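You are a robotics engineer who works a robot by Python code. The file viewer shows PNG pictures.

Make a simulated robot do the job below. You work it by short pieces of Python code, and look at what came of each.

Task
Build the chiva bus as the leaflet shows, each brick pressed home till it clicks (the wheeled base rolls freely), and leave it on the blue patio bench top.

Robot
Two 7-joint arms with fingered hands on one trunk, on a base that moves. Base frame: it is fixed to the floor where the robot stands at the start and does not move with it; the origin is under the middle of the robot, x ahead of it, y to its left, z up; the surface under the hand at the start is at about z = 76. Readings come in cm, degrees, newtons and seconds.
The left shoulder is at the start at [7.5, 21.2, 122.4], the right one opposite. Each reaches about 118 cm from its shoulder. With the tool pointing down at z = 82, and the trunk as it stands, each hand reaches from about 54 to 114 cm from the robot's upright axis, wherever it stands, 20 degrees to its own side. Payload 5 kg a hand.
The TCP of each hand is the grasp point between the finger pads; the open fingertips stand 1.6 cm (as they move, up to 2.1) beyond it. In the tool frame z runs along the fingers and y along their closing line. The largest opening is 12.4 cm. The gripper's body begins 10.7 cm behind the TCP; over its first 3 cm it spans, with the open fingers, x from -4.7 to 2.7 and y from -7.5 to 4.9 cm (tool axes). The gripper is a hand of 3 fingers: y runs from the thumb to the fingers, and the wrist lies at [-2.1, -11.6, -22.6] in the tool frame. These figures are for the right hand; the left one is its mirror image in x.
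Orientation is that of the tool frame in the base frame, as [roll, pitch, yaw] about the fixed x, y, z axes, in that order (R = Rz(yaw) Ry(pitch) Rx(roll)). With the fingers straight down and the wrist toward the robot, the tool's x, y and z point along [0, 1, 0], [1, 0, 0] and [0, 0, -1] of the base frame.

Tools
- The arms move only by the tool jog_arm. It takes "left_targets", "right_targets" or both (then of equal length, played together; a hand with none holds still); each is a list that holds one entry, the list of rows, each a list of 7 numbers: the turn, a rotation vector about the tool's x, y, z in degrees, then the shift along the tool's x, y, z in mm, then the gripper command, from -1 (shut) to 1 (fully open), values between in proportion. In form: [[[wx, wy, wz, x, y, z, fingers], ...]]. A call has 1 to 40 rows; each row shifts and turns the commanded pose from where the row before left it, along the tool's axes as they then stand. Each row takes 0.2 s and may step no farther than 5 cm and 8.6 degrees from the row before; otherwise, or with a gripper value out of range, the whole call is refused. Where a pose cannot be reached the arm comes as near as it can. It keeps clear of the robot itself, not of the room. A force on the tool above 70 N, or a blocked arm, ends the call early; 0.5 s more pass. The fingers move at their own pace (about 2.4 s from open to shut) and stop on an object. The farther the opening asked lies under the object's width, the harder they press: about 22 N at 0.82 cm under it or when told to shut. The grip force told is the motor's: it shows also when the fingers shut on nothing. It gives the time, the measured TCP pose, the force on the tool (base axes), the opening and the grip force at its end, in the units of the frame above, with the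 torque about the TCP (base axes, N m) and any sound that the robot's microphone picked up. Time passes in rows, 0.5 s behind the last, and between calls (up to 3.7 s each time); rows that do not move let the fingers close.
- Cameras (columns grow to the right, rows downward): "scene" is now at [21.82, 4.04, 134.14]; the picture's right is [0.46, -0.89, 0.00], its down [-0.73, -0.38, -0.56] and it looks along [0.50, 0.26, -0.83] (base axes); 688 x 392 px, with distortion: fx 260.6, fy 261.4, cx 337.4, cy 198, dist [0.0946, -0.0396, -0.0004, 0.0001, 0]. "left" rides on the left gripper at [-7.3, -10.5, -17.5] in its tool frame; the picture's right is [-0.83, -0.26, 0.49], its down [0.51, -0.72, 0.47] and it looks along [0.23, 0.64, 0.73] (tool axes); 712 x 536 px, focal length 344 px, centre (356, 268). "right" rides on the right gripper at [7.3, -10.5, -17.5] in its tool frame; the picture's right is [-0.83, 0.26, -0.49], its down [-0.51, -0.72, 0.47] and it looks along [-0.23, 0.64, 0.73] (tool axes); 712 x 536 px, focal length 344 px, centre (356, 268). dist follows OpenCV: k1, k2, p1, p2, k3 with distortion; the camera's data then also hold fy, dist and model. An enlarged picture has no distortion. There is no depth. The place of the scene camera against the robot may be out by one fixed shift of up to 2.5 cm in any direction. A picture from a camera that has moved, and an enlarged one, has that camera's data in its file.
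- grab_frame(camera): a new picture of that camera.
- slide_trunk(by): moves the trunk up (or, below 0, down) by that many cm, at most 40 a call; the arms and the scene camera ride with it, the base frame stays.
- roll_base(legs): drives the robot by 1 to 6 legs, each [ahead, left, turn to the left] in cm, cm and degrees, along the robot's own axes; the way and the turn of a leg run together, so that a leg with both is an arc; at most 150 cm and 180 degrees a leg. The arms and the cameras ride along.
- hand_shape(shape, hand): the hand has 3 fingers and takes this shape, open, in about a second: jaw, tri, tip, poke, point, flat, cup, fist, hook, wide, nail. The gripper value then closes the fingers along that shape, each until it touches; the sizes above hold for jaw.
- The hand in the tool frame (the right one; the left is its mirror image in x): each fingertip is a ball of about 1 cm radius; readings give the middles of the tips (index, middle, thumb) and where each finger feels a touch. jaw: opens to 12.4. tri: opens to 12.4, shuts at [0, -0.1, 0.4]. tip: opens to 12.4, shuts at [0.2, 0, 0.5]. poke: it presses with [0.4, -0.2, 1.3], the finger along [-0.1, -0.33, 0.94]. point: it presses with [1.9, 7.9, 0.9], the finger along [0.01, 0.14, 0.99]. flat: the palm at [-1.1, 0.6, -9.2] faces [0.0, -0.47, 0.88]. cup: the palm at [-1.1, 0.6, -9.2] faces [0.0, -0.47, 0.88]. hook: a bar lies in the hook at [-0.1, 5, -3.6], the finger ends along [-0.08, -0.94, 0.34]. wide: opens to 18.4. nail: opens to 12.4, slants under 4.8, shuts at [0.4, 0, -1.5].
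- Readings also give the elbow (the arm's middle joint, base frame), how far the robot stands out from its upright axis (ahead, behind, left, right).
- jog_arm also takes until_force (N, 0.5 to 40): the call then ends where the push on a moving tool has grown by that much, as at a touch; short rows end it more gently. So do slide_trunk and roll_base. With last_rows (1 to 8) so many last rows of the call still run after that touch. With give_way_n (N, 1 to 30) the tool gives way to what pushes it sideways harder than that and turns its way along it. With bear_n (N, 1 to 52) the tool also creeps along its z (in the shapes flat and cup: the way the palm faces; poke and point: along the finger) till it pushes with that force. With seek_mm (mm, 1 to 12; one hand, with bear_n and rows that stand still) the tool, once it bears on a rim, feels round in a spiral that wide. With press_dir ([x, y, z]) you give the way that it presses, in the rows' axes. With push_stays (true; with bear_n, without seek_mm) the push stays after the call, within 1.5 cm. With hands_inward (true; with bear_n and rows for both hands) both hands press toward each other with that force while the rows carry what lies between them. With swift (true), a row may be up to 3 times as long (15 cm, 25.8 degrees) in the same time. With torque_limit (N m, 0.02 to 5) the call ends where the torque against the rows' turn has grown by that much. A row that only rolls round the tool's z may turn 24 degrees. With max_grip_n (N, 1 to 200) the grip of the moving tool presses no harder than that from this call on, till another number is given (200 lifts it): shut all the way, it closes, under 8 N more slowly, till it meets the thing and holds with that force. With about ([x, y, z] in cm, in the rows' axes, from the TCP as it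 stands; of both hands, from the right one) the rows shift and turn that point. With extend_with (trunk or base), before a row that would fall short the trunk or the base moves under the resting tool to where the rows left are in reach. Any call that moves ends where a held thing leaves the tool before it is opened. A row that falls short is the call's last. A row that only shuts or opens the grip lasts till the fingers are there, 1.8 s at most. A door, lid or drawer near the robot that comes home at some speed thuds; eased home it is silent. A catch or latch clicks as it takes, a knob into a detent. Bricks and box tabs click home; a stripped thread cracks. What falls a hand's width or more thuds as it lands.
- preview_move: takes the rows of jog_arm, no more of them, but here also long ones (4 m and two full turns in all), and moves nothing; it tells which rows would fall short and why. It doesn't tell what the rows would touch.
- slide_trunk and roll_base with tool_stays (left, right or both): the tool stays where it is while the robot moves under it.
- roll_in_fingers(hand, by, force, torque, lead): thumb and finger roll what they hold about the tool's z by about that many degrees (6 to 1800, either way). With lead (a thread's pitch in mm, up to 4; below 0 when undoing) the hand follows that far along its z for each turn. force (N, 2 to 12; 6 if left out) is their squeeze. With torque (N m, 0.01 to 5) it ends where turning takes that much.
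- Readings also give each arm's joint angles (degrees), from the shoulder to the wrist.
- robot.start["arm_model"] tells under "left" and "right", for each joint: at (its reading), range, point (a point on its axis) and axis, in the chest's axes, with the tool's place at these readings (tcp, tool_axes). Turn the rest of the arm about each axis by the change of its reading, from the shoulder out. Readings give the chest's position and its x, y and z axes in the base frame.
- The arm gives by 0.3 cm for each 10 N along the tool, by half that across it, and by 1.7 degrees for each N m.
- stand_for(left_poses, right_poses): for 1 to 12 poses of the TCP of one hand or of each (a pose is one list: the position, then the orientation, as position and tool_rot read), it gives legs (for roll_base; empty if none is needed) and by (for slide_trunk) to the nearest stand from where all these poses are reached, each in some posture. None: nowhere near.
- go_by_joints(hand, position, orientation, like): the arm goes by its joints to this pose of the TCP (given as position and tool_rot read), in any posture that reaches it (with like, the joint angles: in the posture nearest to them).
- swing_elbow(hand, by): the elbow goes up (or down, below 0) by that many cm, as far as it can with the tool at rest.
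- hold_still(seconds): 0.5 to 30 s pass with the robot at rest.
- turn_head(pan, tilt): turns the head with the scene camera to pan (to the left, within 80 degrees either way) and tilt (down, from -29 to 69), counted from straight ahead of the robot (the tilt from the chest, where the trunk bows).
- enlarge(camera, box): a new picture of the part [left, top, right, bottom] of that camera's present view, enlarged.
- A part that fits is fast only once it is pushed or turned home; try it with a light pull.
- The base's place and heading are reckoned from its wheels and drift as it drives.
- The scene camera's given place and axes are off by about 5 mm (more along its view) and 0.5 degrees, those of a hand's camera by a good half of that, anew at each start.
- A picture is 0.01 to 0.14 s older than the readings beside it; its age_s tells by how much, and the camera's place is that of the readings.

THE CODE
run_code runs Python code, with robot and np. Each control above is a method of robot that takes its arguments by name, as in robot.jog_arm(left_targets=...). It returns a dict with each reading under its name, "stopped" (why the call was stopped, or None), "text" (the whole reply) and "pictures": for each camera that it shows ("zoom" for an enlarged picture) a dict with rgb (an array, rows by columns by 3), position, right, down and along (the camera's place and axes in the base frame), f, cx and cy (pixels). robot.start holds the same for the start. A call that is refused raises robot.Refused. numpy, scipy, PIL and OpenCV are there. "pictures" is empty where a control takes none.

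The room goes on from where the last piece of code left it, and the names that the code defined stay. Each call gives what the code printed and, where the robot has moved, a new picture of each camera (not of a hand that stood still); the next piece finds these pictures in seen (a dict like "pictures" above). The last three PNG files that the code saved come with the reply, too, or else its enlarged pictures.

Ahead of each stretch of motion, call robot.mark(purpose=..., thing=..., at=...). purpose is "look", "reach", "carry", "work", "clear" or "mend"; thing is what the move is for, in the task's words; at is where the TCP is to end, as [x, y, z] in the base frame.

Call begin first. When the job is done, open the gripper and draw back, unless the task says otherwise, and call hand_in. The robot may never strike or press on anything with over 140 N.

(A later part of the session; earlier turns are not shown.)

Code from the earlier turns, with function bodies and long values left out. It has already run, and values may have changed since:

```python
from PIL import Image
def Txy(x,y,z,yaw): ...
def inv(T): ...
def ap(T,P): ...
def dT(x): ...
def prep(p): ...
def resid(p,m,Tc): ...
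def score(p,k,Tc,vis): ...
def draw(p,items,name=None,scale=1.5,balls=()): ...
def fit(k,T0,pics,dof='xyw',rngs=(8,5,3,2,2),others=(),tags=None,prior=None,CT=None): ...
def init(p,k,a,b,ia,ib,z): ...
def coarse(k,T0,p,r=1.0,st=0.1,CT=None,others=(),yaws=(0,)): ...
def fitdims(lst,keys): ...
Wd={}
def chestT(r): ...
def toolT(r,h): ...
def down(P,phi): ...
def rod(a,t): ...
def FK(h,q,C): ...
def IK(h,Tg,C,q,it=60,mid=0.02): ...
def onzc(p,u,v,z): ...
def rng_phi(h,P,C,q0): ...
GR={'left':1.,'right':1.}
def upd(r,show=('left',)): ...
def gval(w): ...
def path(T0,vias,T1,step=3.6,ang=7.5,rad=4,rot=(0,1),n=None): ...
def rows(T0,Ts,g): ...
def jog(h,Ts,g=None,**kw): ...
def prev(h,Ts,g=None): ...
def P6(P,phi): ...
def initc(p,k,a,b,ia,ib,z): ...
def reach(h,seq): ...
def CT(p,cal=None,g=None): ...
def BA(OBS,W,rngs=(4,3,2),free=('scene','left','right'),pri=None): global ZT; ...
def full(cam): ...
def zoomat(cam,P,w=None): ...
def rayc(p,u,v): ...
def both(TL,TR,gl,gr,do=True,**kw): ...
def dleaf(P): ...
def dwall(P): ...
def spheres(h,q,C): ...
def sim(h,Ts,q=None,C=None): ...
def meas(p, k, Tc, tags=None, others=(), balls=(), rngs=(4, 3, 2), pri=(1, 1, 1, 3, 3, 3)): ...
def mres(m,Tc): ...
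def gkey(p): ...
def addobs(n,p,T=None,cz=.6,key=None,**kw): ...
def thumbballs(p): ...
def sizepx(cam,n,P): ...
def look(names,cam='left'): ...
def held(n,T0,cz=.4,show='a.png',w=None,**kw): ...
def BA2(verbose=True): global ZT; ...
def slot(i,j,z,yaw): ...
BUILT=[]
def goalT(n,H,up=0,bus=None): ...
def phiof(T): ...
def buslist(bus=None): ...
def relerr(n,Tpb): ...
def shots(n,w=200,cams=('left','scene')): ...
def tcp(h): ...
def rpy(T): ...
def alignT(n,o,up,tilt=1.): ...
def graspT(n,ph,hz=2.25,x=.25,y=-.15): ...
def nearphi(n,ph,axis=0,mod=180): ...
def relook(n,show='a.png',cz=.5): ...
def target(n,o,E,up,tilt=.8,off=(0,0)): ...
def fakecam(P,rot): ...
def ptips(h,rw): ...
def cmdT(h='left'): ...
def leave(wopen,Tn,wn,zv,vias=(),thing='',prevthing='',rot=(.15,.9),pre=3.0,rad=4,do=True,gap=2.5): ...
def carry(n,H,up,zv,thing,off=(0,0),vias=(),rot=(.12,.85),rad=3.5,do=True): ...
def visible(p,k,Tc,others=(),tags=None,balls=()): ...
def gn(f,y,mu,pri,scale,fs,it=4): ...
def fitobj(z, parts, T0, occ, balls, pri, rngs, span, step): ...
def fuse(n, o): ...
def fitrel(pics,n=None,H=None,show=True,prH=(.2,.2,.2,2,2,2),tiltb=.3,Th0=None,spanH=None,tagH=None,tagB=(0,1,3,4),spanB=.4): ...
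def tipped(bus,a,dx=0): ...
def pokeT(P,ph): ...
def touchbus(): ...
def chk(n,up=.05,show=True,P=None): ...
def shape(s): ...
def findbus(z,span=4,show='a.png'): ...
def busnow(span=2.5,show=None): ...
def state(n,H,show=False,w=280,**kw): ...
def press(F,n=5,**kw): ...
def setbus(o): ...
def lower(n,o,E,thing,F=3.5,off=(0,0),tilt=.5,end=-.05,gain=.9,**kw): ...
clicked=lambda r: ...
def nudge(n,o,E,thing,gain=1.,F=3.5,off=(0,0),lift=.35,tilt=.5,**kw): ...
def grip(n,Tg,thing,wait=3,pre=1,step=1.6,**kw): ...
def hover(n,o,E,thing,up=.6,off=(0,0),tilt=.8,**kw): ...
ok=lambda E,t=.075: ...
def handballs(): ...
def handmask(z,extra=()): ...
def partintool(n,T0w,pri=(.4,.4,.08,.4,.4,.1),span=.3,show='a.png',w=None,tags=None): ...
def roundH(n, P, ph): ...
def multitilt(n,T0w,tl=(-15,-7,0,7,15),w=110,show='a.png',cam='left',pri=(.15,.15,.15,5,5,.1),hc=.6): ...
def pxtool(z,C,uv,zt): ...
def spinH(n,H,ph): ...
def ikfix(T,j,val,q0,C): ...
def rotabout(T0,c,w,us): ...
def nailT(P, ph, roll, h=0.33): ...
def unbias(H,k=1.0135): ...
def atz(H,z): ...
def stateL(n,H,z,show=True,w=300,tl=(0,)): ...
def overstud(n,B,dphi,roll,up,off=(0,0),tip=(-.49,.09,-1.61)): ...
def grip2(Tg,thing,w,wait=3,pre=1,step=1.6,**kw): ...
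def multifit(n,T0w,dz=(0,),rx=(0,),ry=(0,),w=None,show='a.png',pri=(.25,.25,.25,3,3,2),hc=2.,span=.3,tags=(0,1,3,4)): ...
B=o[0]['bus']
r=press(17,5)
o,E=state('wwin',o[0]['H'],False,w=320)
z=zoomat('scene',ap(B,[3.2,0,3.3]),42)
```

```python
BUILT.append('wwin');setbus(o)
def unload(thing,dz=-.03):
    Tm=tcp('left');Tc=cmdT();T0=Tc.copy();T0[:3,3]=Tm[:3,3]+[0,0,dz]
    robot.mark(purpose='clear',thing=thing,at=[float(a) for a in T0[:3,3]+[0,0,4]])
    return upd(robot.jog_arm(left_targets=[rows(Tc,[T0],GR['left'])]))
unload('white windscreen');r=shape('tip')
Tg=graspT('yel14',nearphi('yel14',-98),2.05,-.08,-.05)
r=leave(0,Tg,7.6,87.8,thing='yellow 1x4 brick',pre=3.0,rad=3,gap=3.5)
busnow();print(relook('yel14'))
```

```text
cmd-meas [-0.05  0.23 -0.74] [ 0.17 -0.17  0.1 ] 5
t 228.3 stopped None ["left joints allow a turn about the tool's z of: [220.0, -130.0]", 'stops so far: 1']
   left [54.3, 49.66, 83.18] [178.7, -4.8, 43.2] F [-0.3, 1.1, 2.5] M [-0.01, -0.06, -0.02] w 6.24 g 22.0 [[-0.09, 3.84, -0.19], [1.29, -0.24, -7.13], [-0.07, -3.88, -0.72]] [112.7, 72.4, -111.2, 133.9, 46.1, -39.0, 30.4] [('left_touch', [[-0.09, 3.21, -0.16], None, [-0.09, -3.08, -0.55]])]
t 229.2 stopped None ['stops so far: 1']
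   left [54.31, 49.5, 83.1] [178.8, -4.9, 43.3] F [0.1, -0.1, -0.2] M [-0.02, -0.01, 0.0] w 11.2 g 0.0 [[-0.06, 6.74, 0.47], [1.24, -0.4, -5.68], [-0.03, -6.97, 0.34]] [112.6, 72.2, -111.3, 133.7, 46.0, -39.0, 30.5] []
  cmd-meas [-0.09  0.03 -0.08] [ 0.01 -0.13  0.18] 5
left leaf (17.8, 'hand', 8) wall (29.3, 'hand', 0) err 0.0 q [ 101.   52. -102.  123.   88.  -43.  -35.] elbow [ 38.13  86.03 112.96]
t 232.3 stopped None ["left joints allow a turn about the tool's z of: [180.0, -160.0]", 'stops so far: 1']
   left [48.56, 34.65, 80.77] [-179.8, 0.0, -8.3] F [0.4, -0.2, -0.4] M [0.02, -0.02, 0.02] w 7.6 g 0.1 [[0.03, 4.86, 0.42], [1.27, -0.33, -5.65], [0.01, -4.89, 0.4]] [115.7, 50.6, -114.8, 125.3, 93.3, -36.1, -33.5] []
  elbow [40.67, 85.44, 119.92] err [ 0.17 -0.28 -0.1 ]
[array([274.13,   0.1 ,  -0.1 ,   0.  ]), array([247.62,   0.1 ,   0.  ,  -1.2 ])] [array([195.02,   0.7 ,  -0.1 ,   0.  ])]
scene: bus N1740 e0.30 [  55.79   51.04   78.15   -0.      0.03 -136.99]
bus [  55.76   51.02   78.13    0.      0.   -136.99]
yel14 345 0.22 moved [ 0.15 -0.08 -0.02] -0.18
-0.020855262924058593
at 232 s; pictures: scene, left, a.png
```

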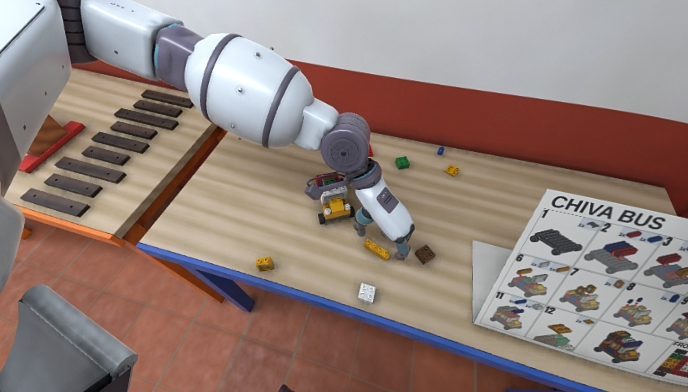

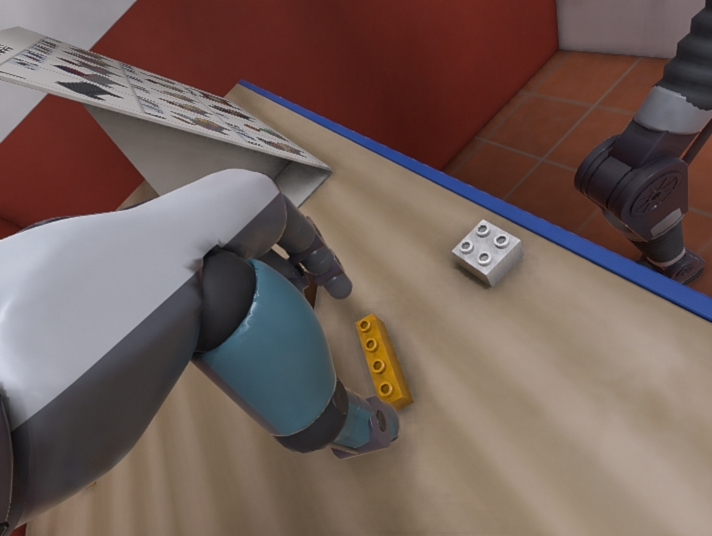

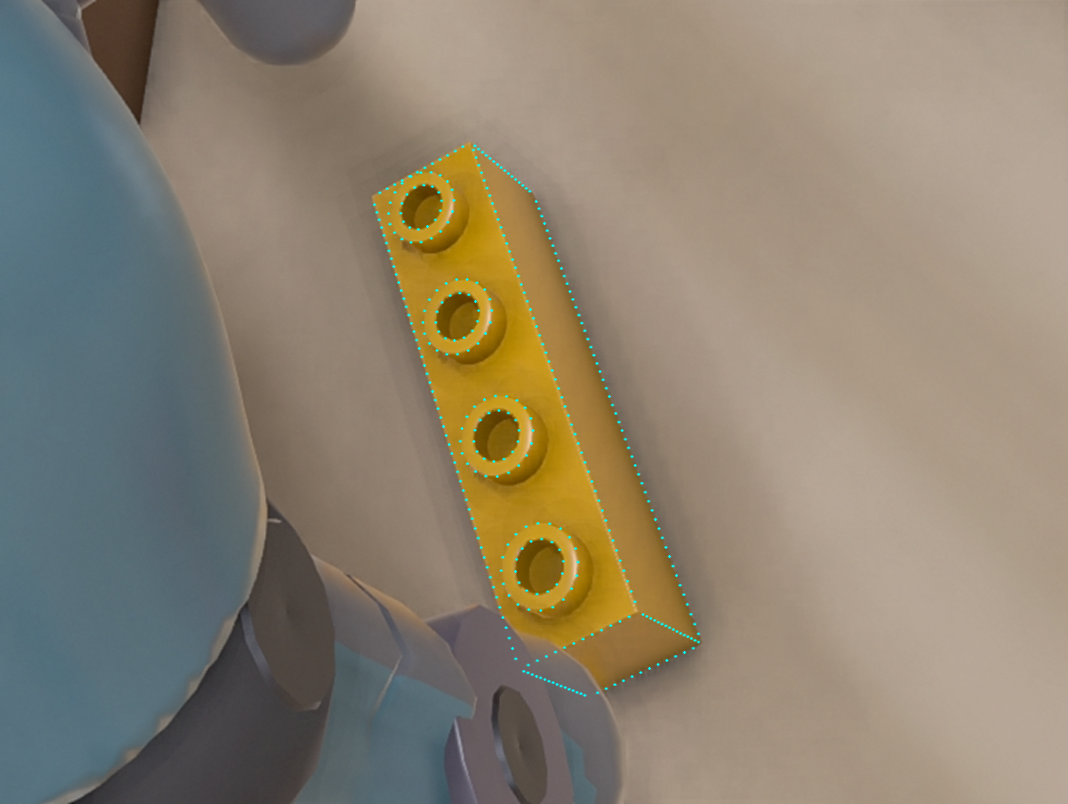

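```python
Tg=graspT('yel14',nearphi('yel14',-98),2.12,.08,-.05)
r=grip('yel14',Tg,'yellow 1x4 brick')
H=multifit('yel14',Wd['yel14'],rx=(-3,0,3),hc=1.2);print(phiof(goalT('yel14',H)))
```

```text
t 235.0 stopped None ["left joints allow a turn about the tool's z of: [200.0, -160.0]", 'stops so far: 1']
   left [48.44, 34.9, 77.99] [-179.8, 0.0, -8.3] F [0.3, 0.4, -0.4] M [0.01, 0.01, 0.0] w 5.64 g 21.4 [[0.03, 3.81, 0.52], [1.27, -0.47, -6.77], [0.04, -3.98, 0.31]] [113.1, 50.0, -116.1, 123.8, 91.1, -34.2, -34.2] [('left_touch', [[-0.03, 3.18, 0.52], None, [0.0, -3.25, 0.29]])]
0.36 0 3 0 237 0.34 [ 48.96  34.48  75.54   1.41  -3.38 -99.89] [0.49 0.34 2.6 ]
0.36 0 0 0 236 0.34 [ 48.95  34.49  75.55   1.33  -3.29 -99.86] [0.48 0.33 2.59]
0.36 0 -3 0 236 0.34 [ 48.94  34.5   75.56   1.26  -3.21 -99.83] [0.48 0.33 2.58]
-45.478994467032145
at 235 s; pictures: scene, left, a.png
```

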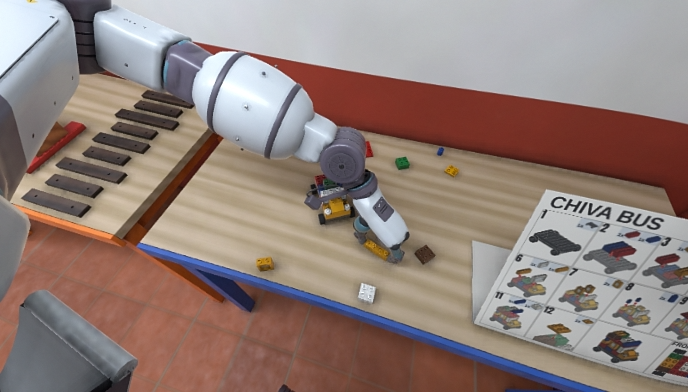

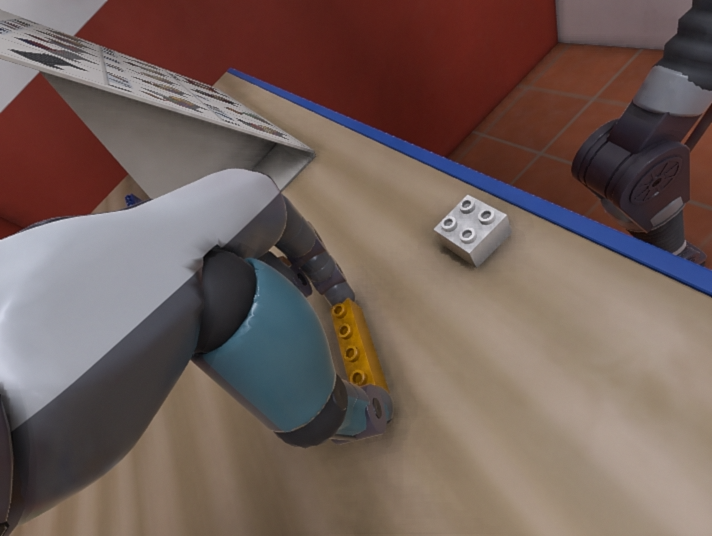

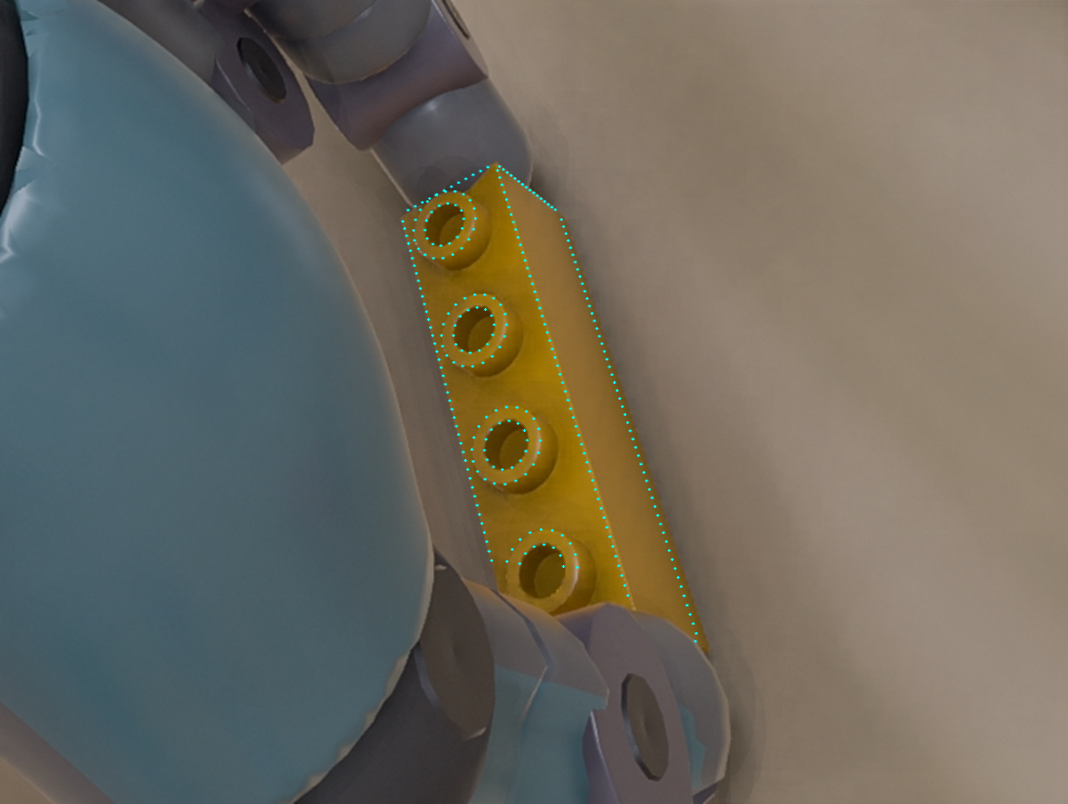

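```python
Tt=tcp('left');H0=inv(Tt)@Wd['yel14'];print(H0[:3,3]);H0[1,3]=-.035
H=multifit('yel14',Tt@H0,pri=(.04,.25,.12,2,.7,1),hc=1.2,span=.15)
z=zoomat('scene',Wd['yel14'][:3,3]+[0,0,1],70);Image.fromarray(z['rgb']).save('b.png')
```

```text
[0.15 0.05 2.24]
0.36 0 0 0 233 0.49 [ 48.81  34.8   75.89   0.36  -1.23 -99.  ] [0.3  0.04 2.24]
at 235 s; pictures: a.png, b.png
```

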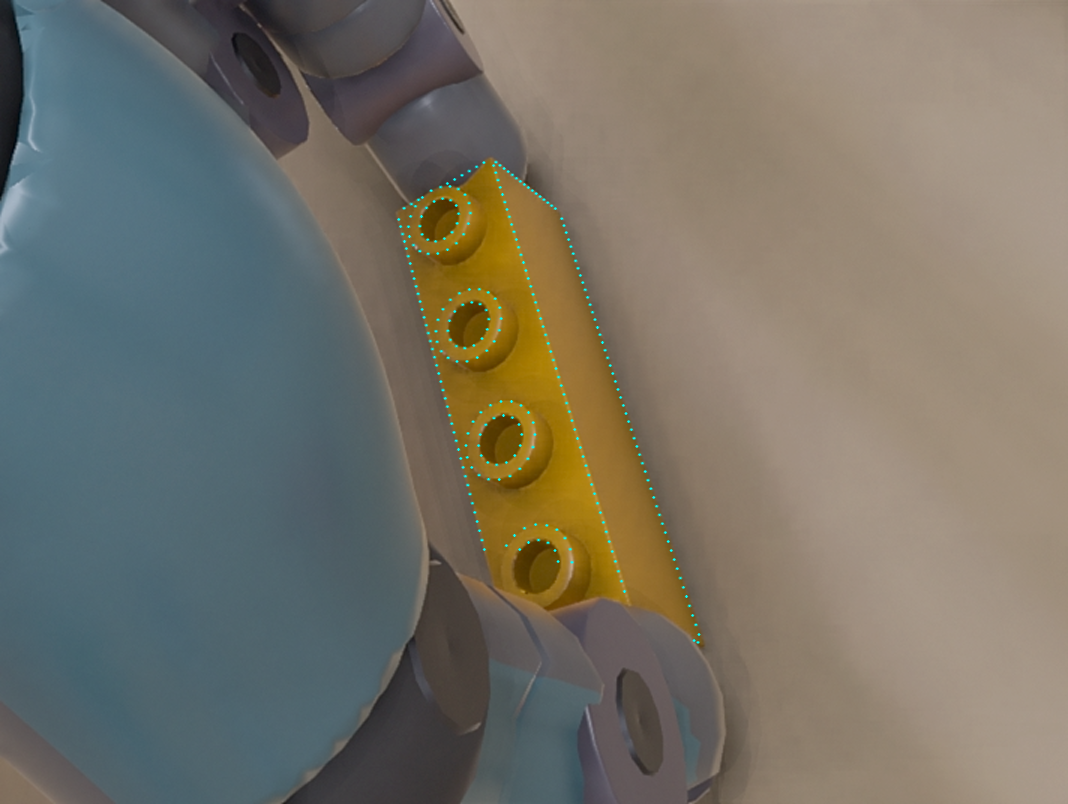

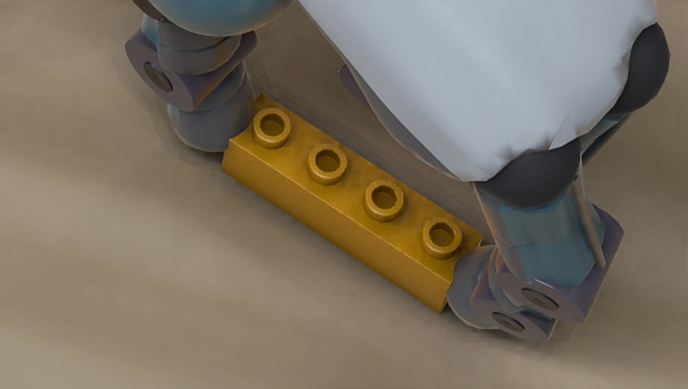

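```python
r=carry('yel14',H,1.1,88.8,'yellow 1x4 brick',off=(-.1,0),rad=3)
o,E=state('yel14',H,True,w=320,prH=(.1,.1,.1,2,1,1))
```

```text
cmd-meas [-0.12  0.09 -0.02] [-0.05 -0.1   0.3 ] 6
left leaf (17.9, 'hand', 2) wall (22.1, 'palm', 11) err 0.0 q [106.  74. -98. 123.  72. -40.   7.] elbow [ 24.19  95.17 118.93]
phi -46.297423952232506 13
t 238.1 stopped None ["left joints allow a turn about the tool's z of: [190.0, -140.0]", 'stops so far: 1']
   left [59.6, 54.6, 84.32] [-178.8, 0.4, 43.4] F [1.2, 0.4, -0.3] M [0.01, 0.0, 0.02] w 5.64 g 21.7 [[0.03, 3.81, 0.52], [1.32, -0.19, -7.01], [0.04, -3.98, 0.31]] [122.8, 72.0, -117.2, 122.8, 73.0, -34.7, 9.4] [('left_touch', [[0.06, 3.22, 0.49], None, [-0.04, -3.22, 0.31]])]
  elbow [25.41, 94.77, 122.53] err [ 0.11 -0.08 -0.05]
left: bus N1651 e0.35 [  55.88   51.12   78.13    0.09    0.06 -136.96] | part N231 e0.32 off [ 0.05  0.1   1.13 -0.2   0.48  0.16] in tool [ 0.27 -0.    2.16]
scene: bus N1355 e0.30 [  55.76   51.02   78.17    0.07   -0.1  -136.99] | part N228 e0.24 off [-0.09  0.02  1.07 -0.67  0.73  0.04] in tool [ 0.27 -0.08  2.19]
fused [ 0.13 -0.03  1.3  -0.9   0.29  0.41] sd [0.02 0.02 0.03 0.26 0.31 0.2 ] chi2 8.2
at 238 s; pictures: scene, left, a.png, b.png
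```

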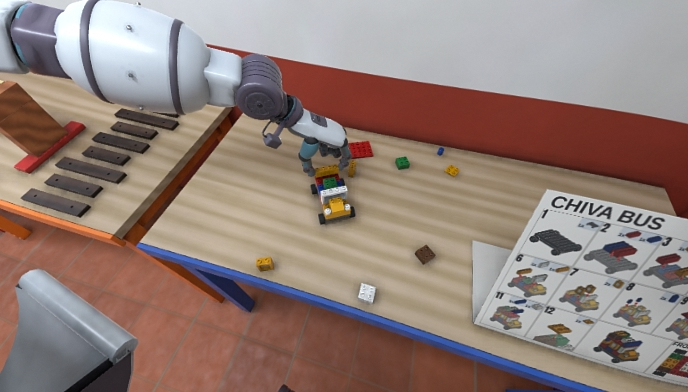

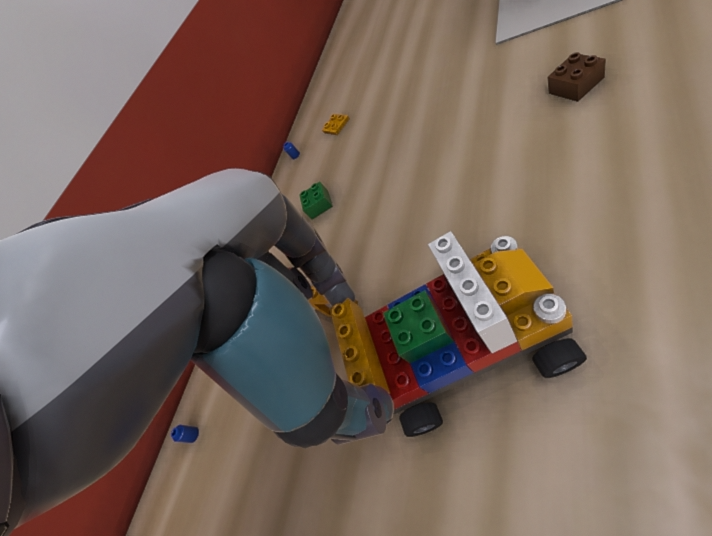

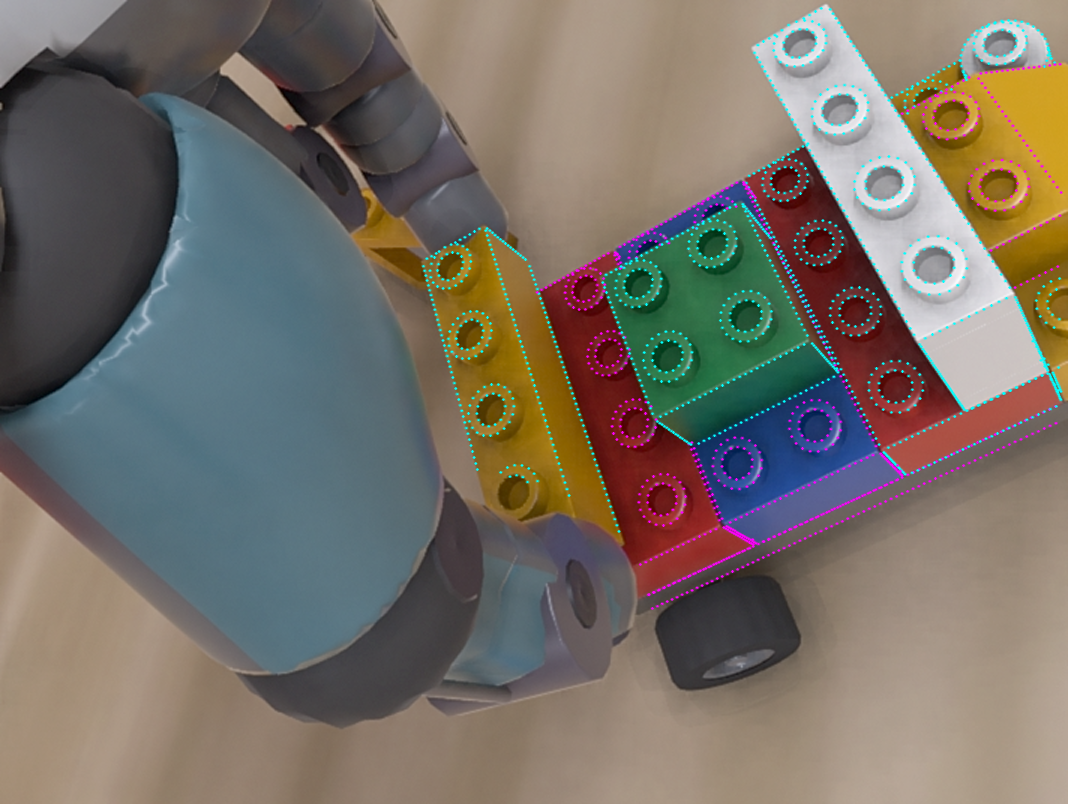

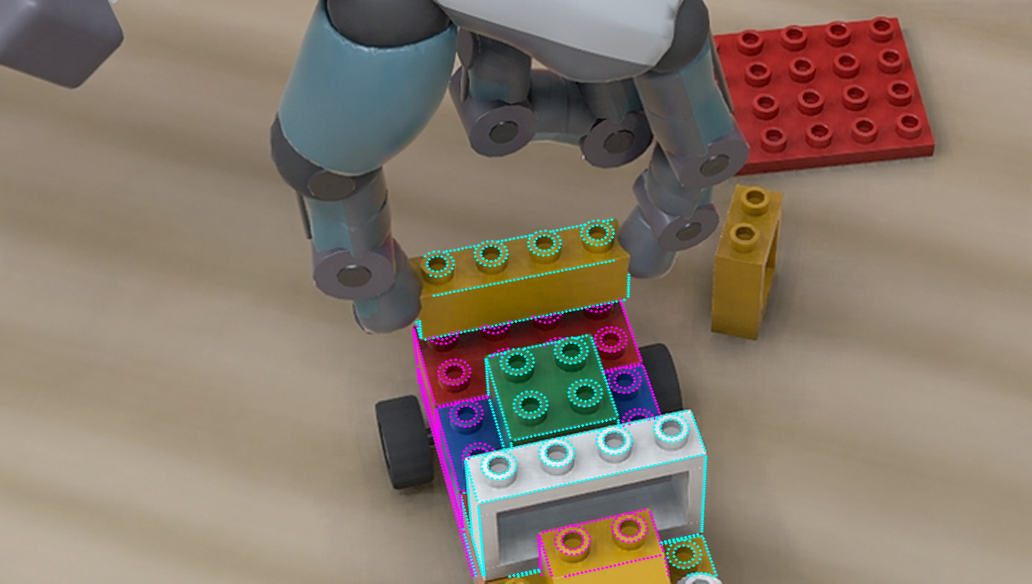

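```python
kw=dict(w=320,prH=(.1,.1,.1,2,1,1))
o,E=hover('yel14',o,E,'yellow 1x4 brick',up=.62,**kw)
o,E=lower('yel14',o,E,'yellow 1x4 brick',F=3.5,show=True,**kw)
B=o[0]['bus'];z=zoomat('scene',ap(B,[-4.8,0,3.3]),42);Image.fromarray(z['rgb']).resize((1376,778),Image.LANCZOS).save('c.png')
```

```text
t 239.3 stopped None ["left joints allow a turn about the tool's z of: [190.0, -150.0]", 'stops so far: 1']
   left [59.8, 54.77, 83.72] [-179.4, 0.4, 43.5] F [0.3, 0.7, 0.9] M [-0.02, -0.02, 0.0] w 5.64 g 21.7 [[0.03, 3.81, 0.52], [1.32, -0.19, -7.01], [0.04, -3.98, 0.31]] [122.0, 72.0, -117.3, 122.4, 72.7, -33.5, 9.1] [('left_touch', [[0.03, 3.2, 0.58], None, [0.03, -3.2, 0.29]])]
left: bus N1566 e0.36 [  55.88   51.12   78.26    0.17    0.07 -137.02] | part N236 e0.29 off [-0.07  0.08  0.53  0.1   0.21  0.28] in tool [ 0.25 -0.02  2.14]
scene: bus N1244 e0.28 [  55.75   51.02   78.18    0.08   -0.13 -136.99] | part N232 e0.20 off [-0.16  0.02  0.51 -0.3   0.56  0.15] in tool [ 0.2  -0.1   2.26]
fused [-0.   -0.02  0.67 -0.47  0.08  0.46] sd [0.02 0.02 0.03 0.26 0.3  0.19] chi2 7.9
t 240.9 stopped stopped in row 6 (left hand): the force on the tool changed by as much as was asked; the commanded pose now lies on the row's line, as far along as the tool got ["left joints allow a turn about the tool's z of: [190.0, -150.0]", 'stops so far: 1', "stopped in row 6 (left hand): the force on the tool changed by as much as was asked; the commanded pose now lies on the row's line, as far along as the tool got"]
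   left [59.82, 54.71, 83.34] [-179.8, 0.8, 43.1] F [-0.4, 1.1, 0.9] M [-0.02, -0.02, 0.02] w 5.62 g 22.0 [[0.03, 3.81, 0.52], [1.32, -0.19, -7.01], [0.04, -3.98, 0.31]] [121.5, 72.1, -117.2, 122.1, 73.2, -32.6, 7.9] [('left_touch', [[-0.01, 3.17, 0.51], None, [0.05, -3.18, 0.28]])]
left: bus N1510 e0.39 [  55.83   51.03   78.33    0.15    0.08 -137.01] | part N234 e0.25 off [-0.07  0.09  0.21  0.54  0.73 -0.21] in tool [ 0.26 -0.03  2.12]
scene: bus N1235 e0.27 [  55.74   51.     78.18    0.08   -0.12 -137.05] | part N233 e0.18 off [-0.12  0.    0.23 -0.13  1.04 -0.08] in tool [ 0.23 -0.14  2.27]
fused [-0.01 -0.01  0.34 -0.05  0.64  0.  ] sd [0.02 0.02 0.03 0.26 0.3  0.19] chi2 9.0
at 241 s; pictures: scene, left, a.png, b.png, c.png
```

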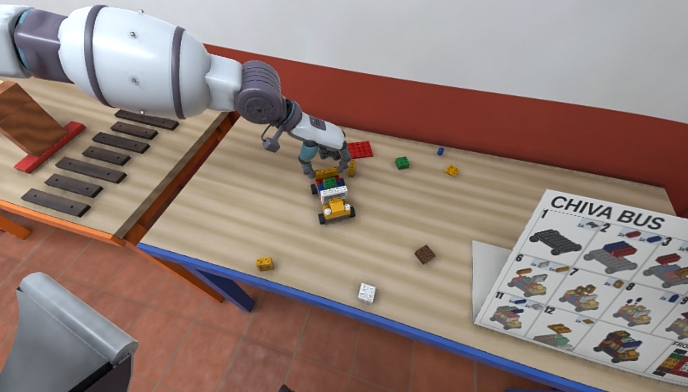

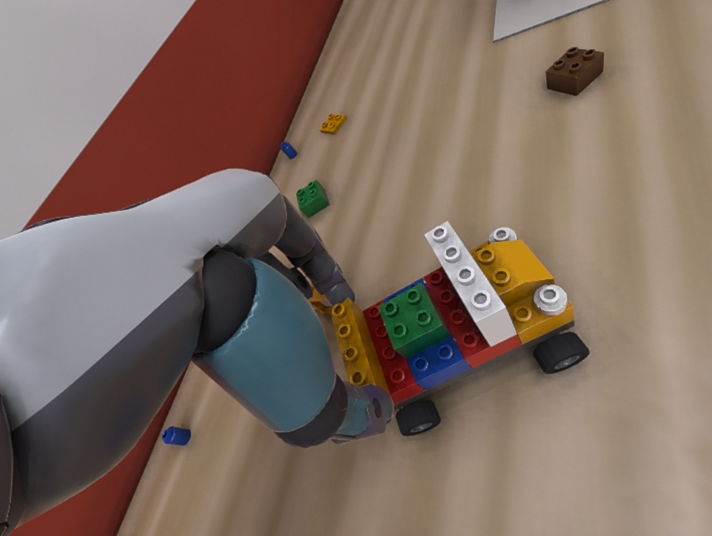

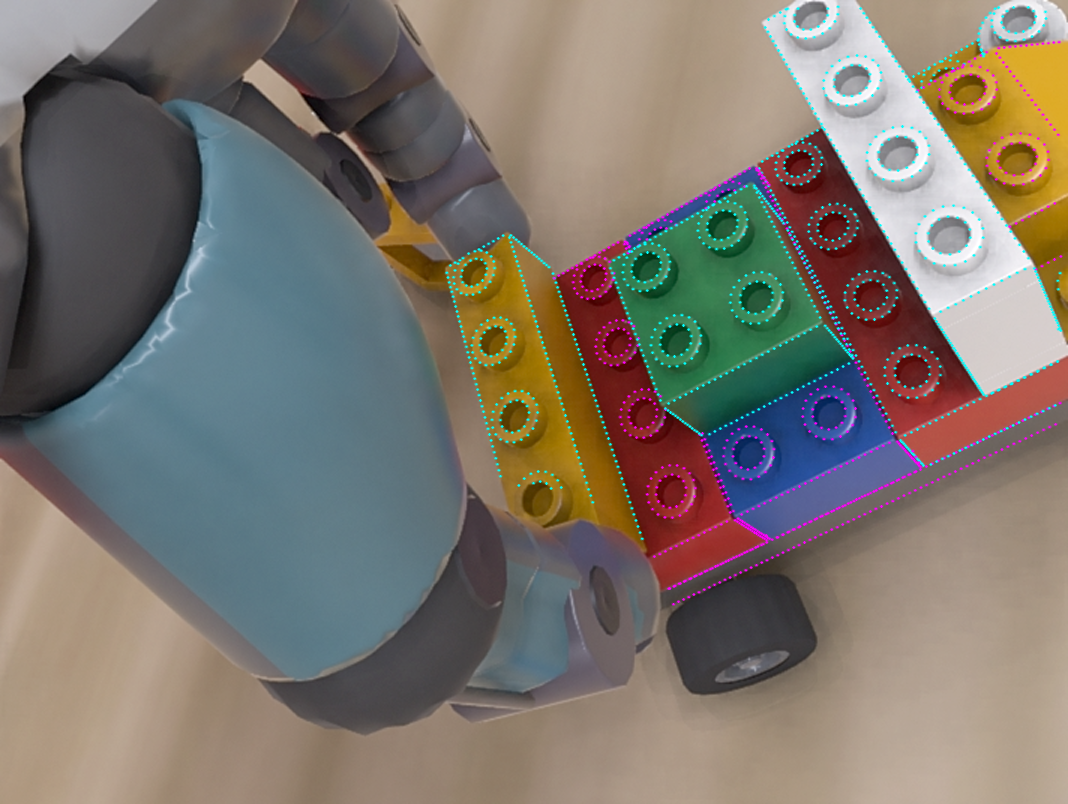

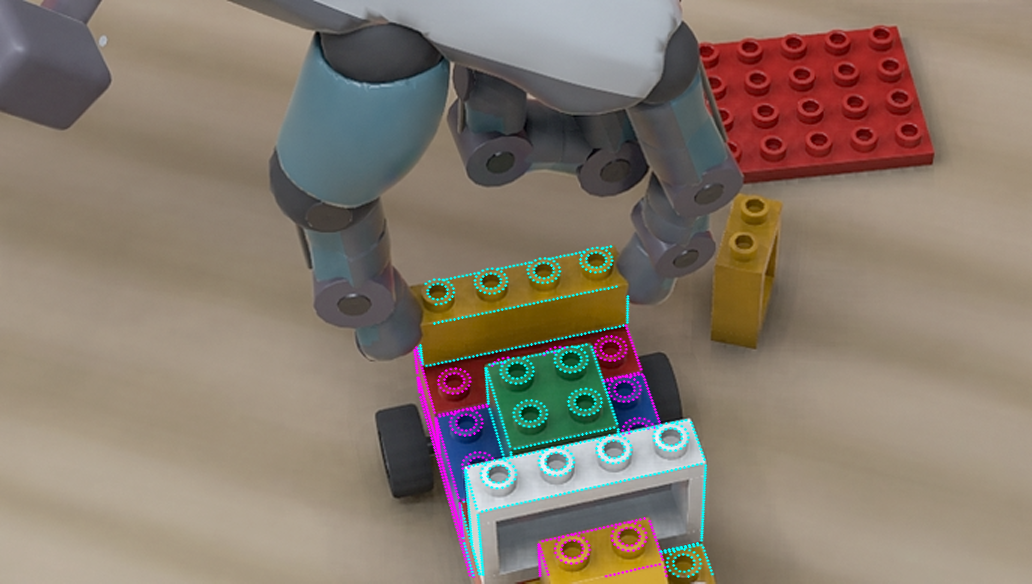

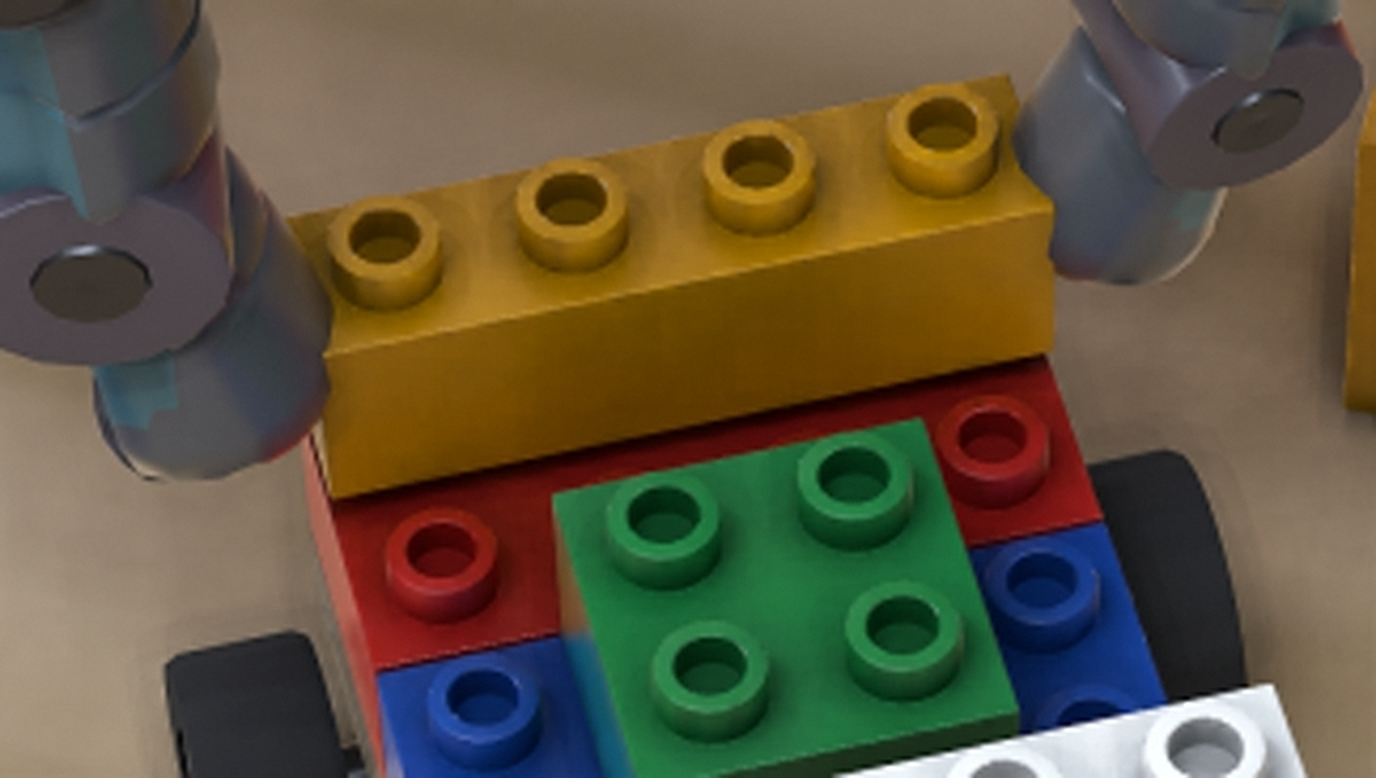

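```python
setbus(o);robot.mark(purpose='work',thing='yellow 1x4 brick',at=[float(a) for a in tcp('left')[:3,3]-[0,0,.3]])
r=press(13,5);print(clicked(r),r.get('left_mean force'))
o,E=state('yel14',o[0]['H'],True,tiltb=2,**kw)
```

```text
t 242.3 stopped None ["left joints allow a turn about the tool's z of: [190.0, -150.0]", 'heard: click', 'stops so far: 1']
   left [59.87, 54.71, 82.87] [-180.0, 0.3, 43.0] F [-1.8, 1.6, 11.1] M [0.11, 0.06, 0.0] w 5.62 g 22.3 [[0.03, 3.81, 0.52], [1.32, -0.19, -7.01], [0.04, -3.98, 0.31]] [120.8, 71.9, -117.1, 121.8, 72.5, -32.2, 8.2] [('left_touch', [[-0.03, 3.15, 0.5], None, [0.03, -3.26, 0.34]])]
True [-1.44, 1.79, 8.09]
left: bus N1470 e0.38 [  55.87   51.06   78.17    0.17   -0.01 -137.  ] | part N231 e0.23 off [-0.09  0.11 -0.14  0.75  0.69 -0.29] in tool [ 0.28 -0.03  2.06]
scene: bus N1286 e0.27 [  55.75   51.01   78.17    0.08   -0.15 -137.16] | part N236 e0.13 off [-0.2   0.04 -0.18  0.23  0.95 -0.35] in tool [ 0.27 -0.14  2.12]
fused [-0.03  0.   -0.01 -0.02  0.51  0.  ] sd [0.02 0.02 0.03 0.26 0.31 0.19] chi2 12.3
at 242 s; pictures: scene, left, a.png, b.png
```

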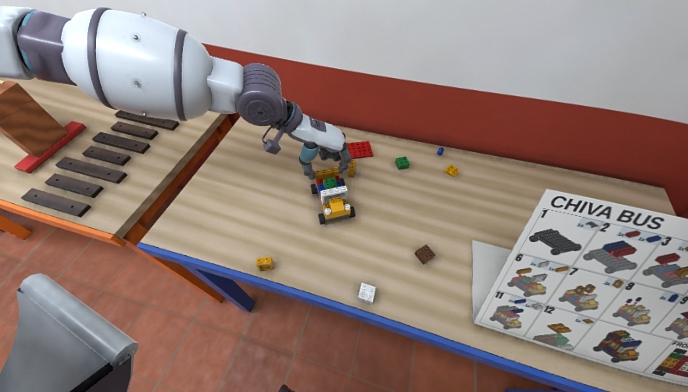

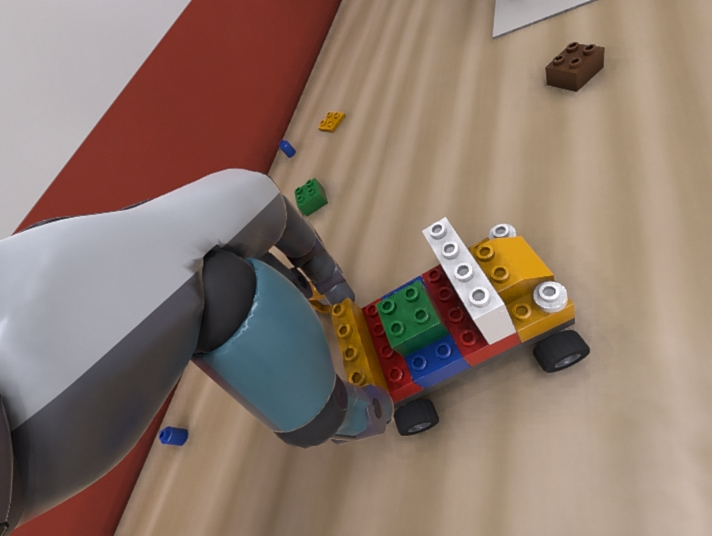

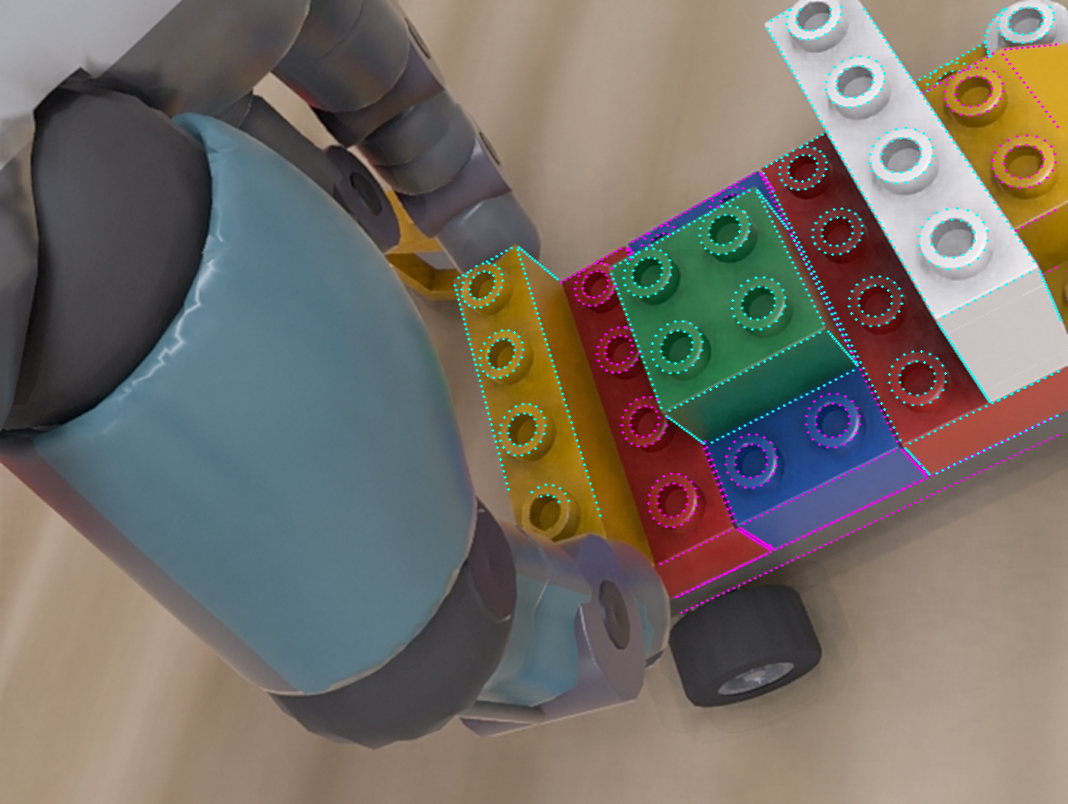

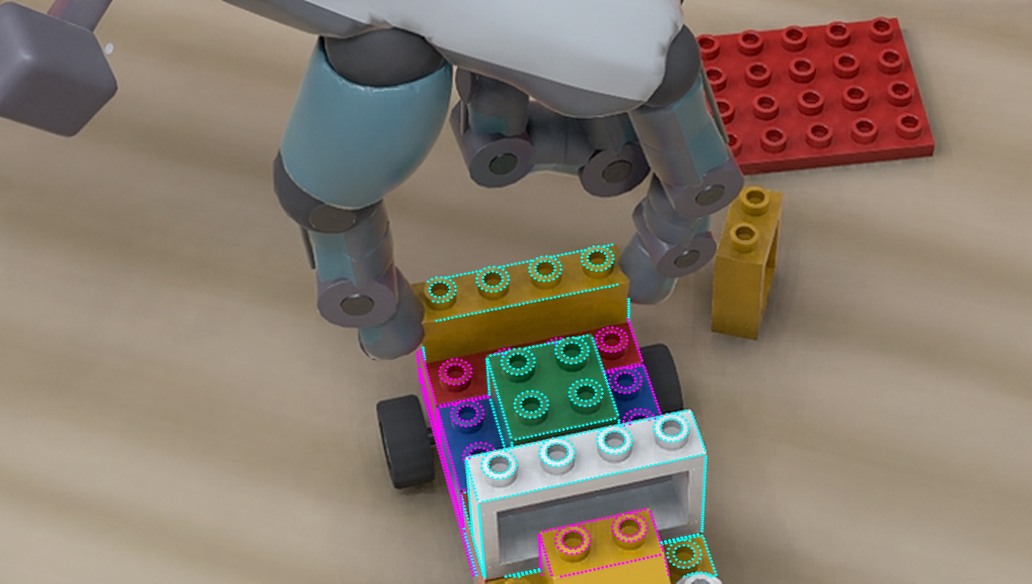

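```python
BUILT.append('yel14');setbus(o)
for n in('ywin1','ywin2'):Wd[n]=Wd[n]@Txy(0,0,0,180)
Tg=graspT('ywin2',nearphi('ywin2',-76,90),4.15,-.08,-.08)
r=leave(7.4,Tg,2.9,85.6,thing='yellow side window',prevthing='yellow 1x4 brick',pre=2.6,rad=2.5,gap=2.4)
busnow();print(relook('ywin2'))
```

```text
cmd-meas [-0.14  0.09 -0.48] [ 0.17 -0.23  0.15] 6
left leaf (35.4, 'hand', 4) wall (11.5, 'fore', 5) err 0.0 q [ 106.   59. -100.  101.  108.  -43.  -48.] elbow [ 34.77  89.29 116.7 ]
  release [-0.2, -0.5, 0.1] 7.37 []
t 246.4 stopped None ["left joints allow a turn about the tool's z of: [150.0, -20.0]", 'stops so far: 1']
   left [68.04, 50.91, 82.66] [-179.8, -0.1, 14.0] F [-0.1, 0.0, -0.3] M [-0.03, 0.02, -0.02] w 2.86 g 0.0 [[-0.18, 2.17, 0.45], [1.25, -0.5, -5.86], [-0.01, -2.24, 0.28]] [116.0, 58.7, -108.9, 102.8, 112.2, -40.9, -47.6] []
  elbow [35.55, 89.52, 120.84] err [ 0.04 -0.01  0.17]
[array([348.67,   0.  ,   0.  ,   0.  ]), array([316.36,   0.  ,   0.  ,  -1.2 ])] [array([232.94,  -0.7 ,   0.1 ,   0.  ])]
scene: bus N2090 e0.28 [  55.89   51.05   78.15    0.06   -0.07 -137.46]
bus [  55.86   51.04   78.13    0.      0.   -137.46]
ywin2 174 0.29 moved [0.06 0.05 0.05] 0.15
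0.05115487159297061
at 246 s; pictures: scene, left, a.png
```

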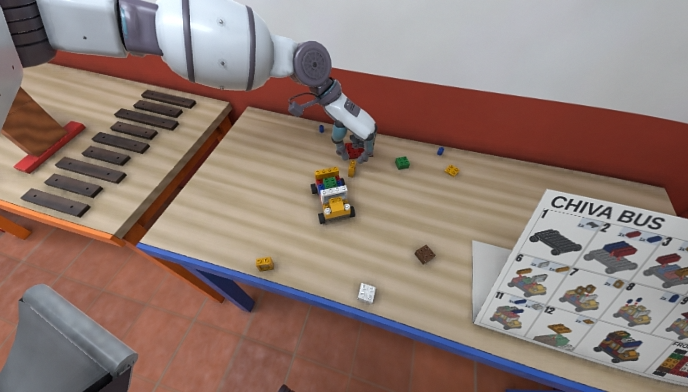

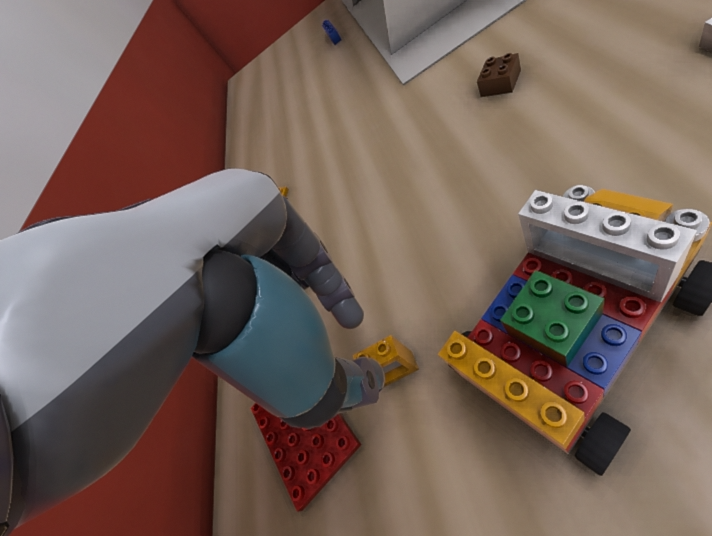

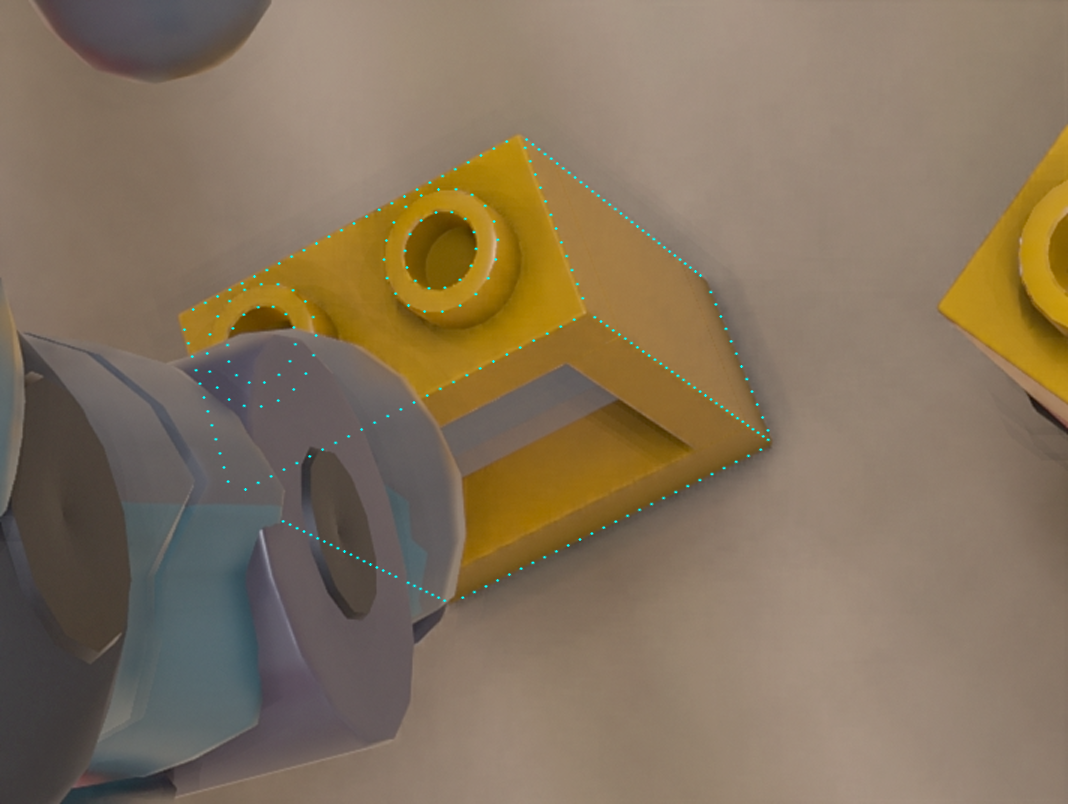

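```python
Tg=graspT('ywin2',nearphi('ywin2',-76,90),4.05,-.08,-.05)
r=grip('ywin2',Tg,'yellow side window',step=1.2)
H=multifit('ywin2',Wd['ywin2'],rx=(-4,0,4),ry=(-3,0,3),hc=3.5,pri=(.2,.2,.12,3,3,2));print(phiof(goalT('ywin2',H)))
z=zoomat('scene',Wd['ywin2'][:3,3]+[0,0,2.5],60);Image.fromarray(z['rgb']).save('b.png')
```

```text
t 249.5 stopped None ["left joints allow a turn about the tool's z of: [150.0, -20.0]", 'stops so far: 1']
   left [68.09, 51.04, 79.72] [-179.8, -0.1, 14.0] F [0.3, 0.0, 0.5] M [-0.03, 0.01, 0.0] w 1.12 g 22.0 [[-0.29, 1.27, 0.58], [1.19, -0.53, -6.73], [0.07, -1.62, 0.21]] [113.7, 57.8, -109.4, 101.2, 112.3, -39.0, -49.4] [('left_touch', [[-0.24, 0.69, 0.46], None, [0.07, -0.93, 0.29]])]
0.33 0 -4 0 131 0.2 [  68.1    51.02   75.96   -0.84    0.3  -172.15] [-0.01 -0.11  4.03]
0.33 0 -4 3 133 0.22 [  68.1    51.01   75.95   -0.76    0.33 -172.15] [-0.   -0.1   4.03]
0.33 0 0 3 132 0.22 [  68.11   51.     75.95   -0.7     0.37 -172.16] [ 0.   -0.09  4.04]
-41.29049759852278
at 250 s; pictures: scene, left, a.png, b.png
```

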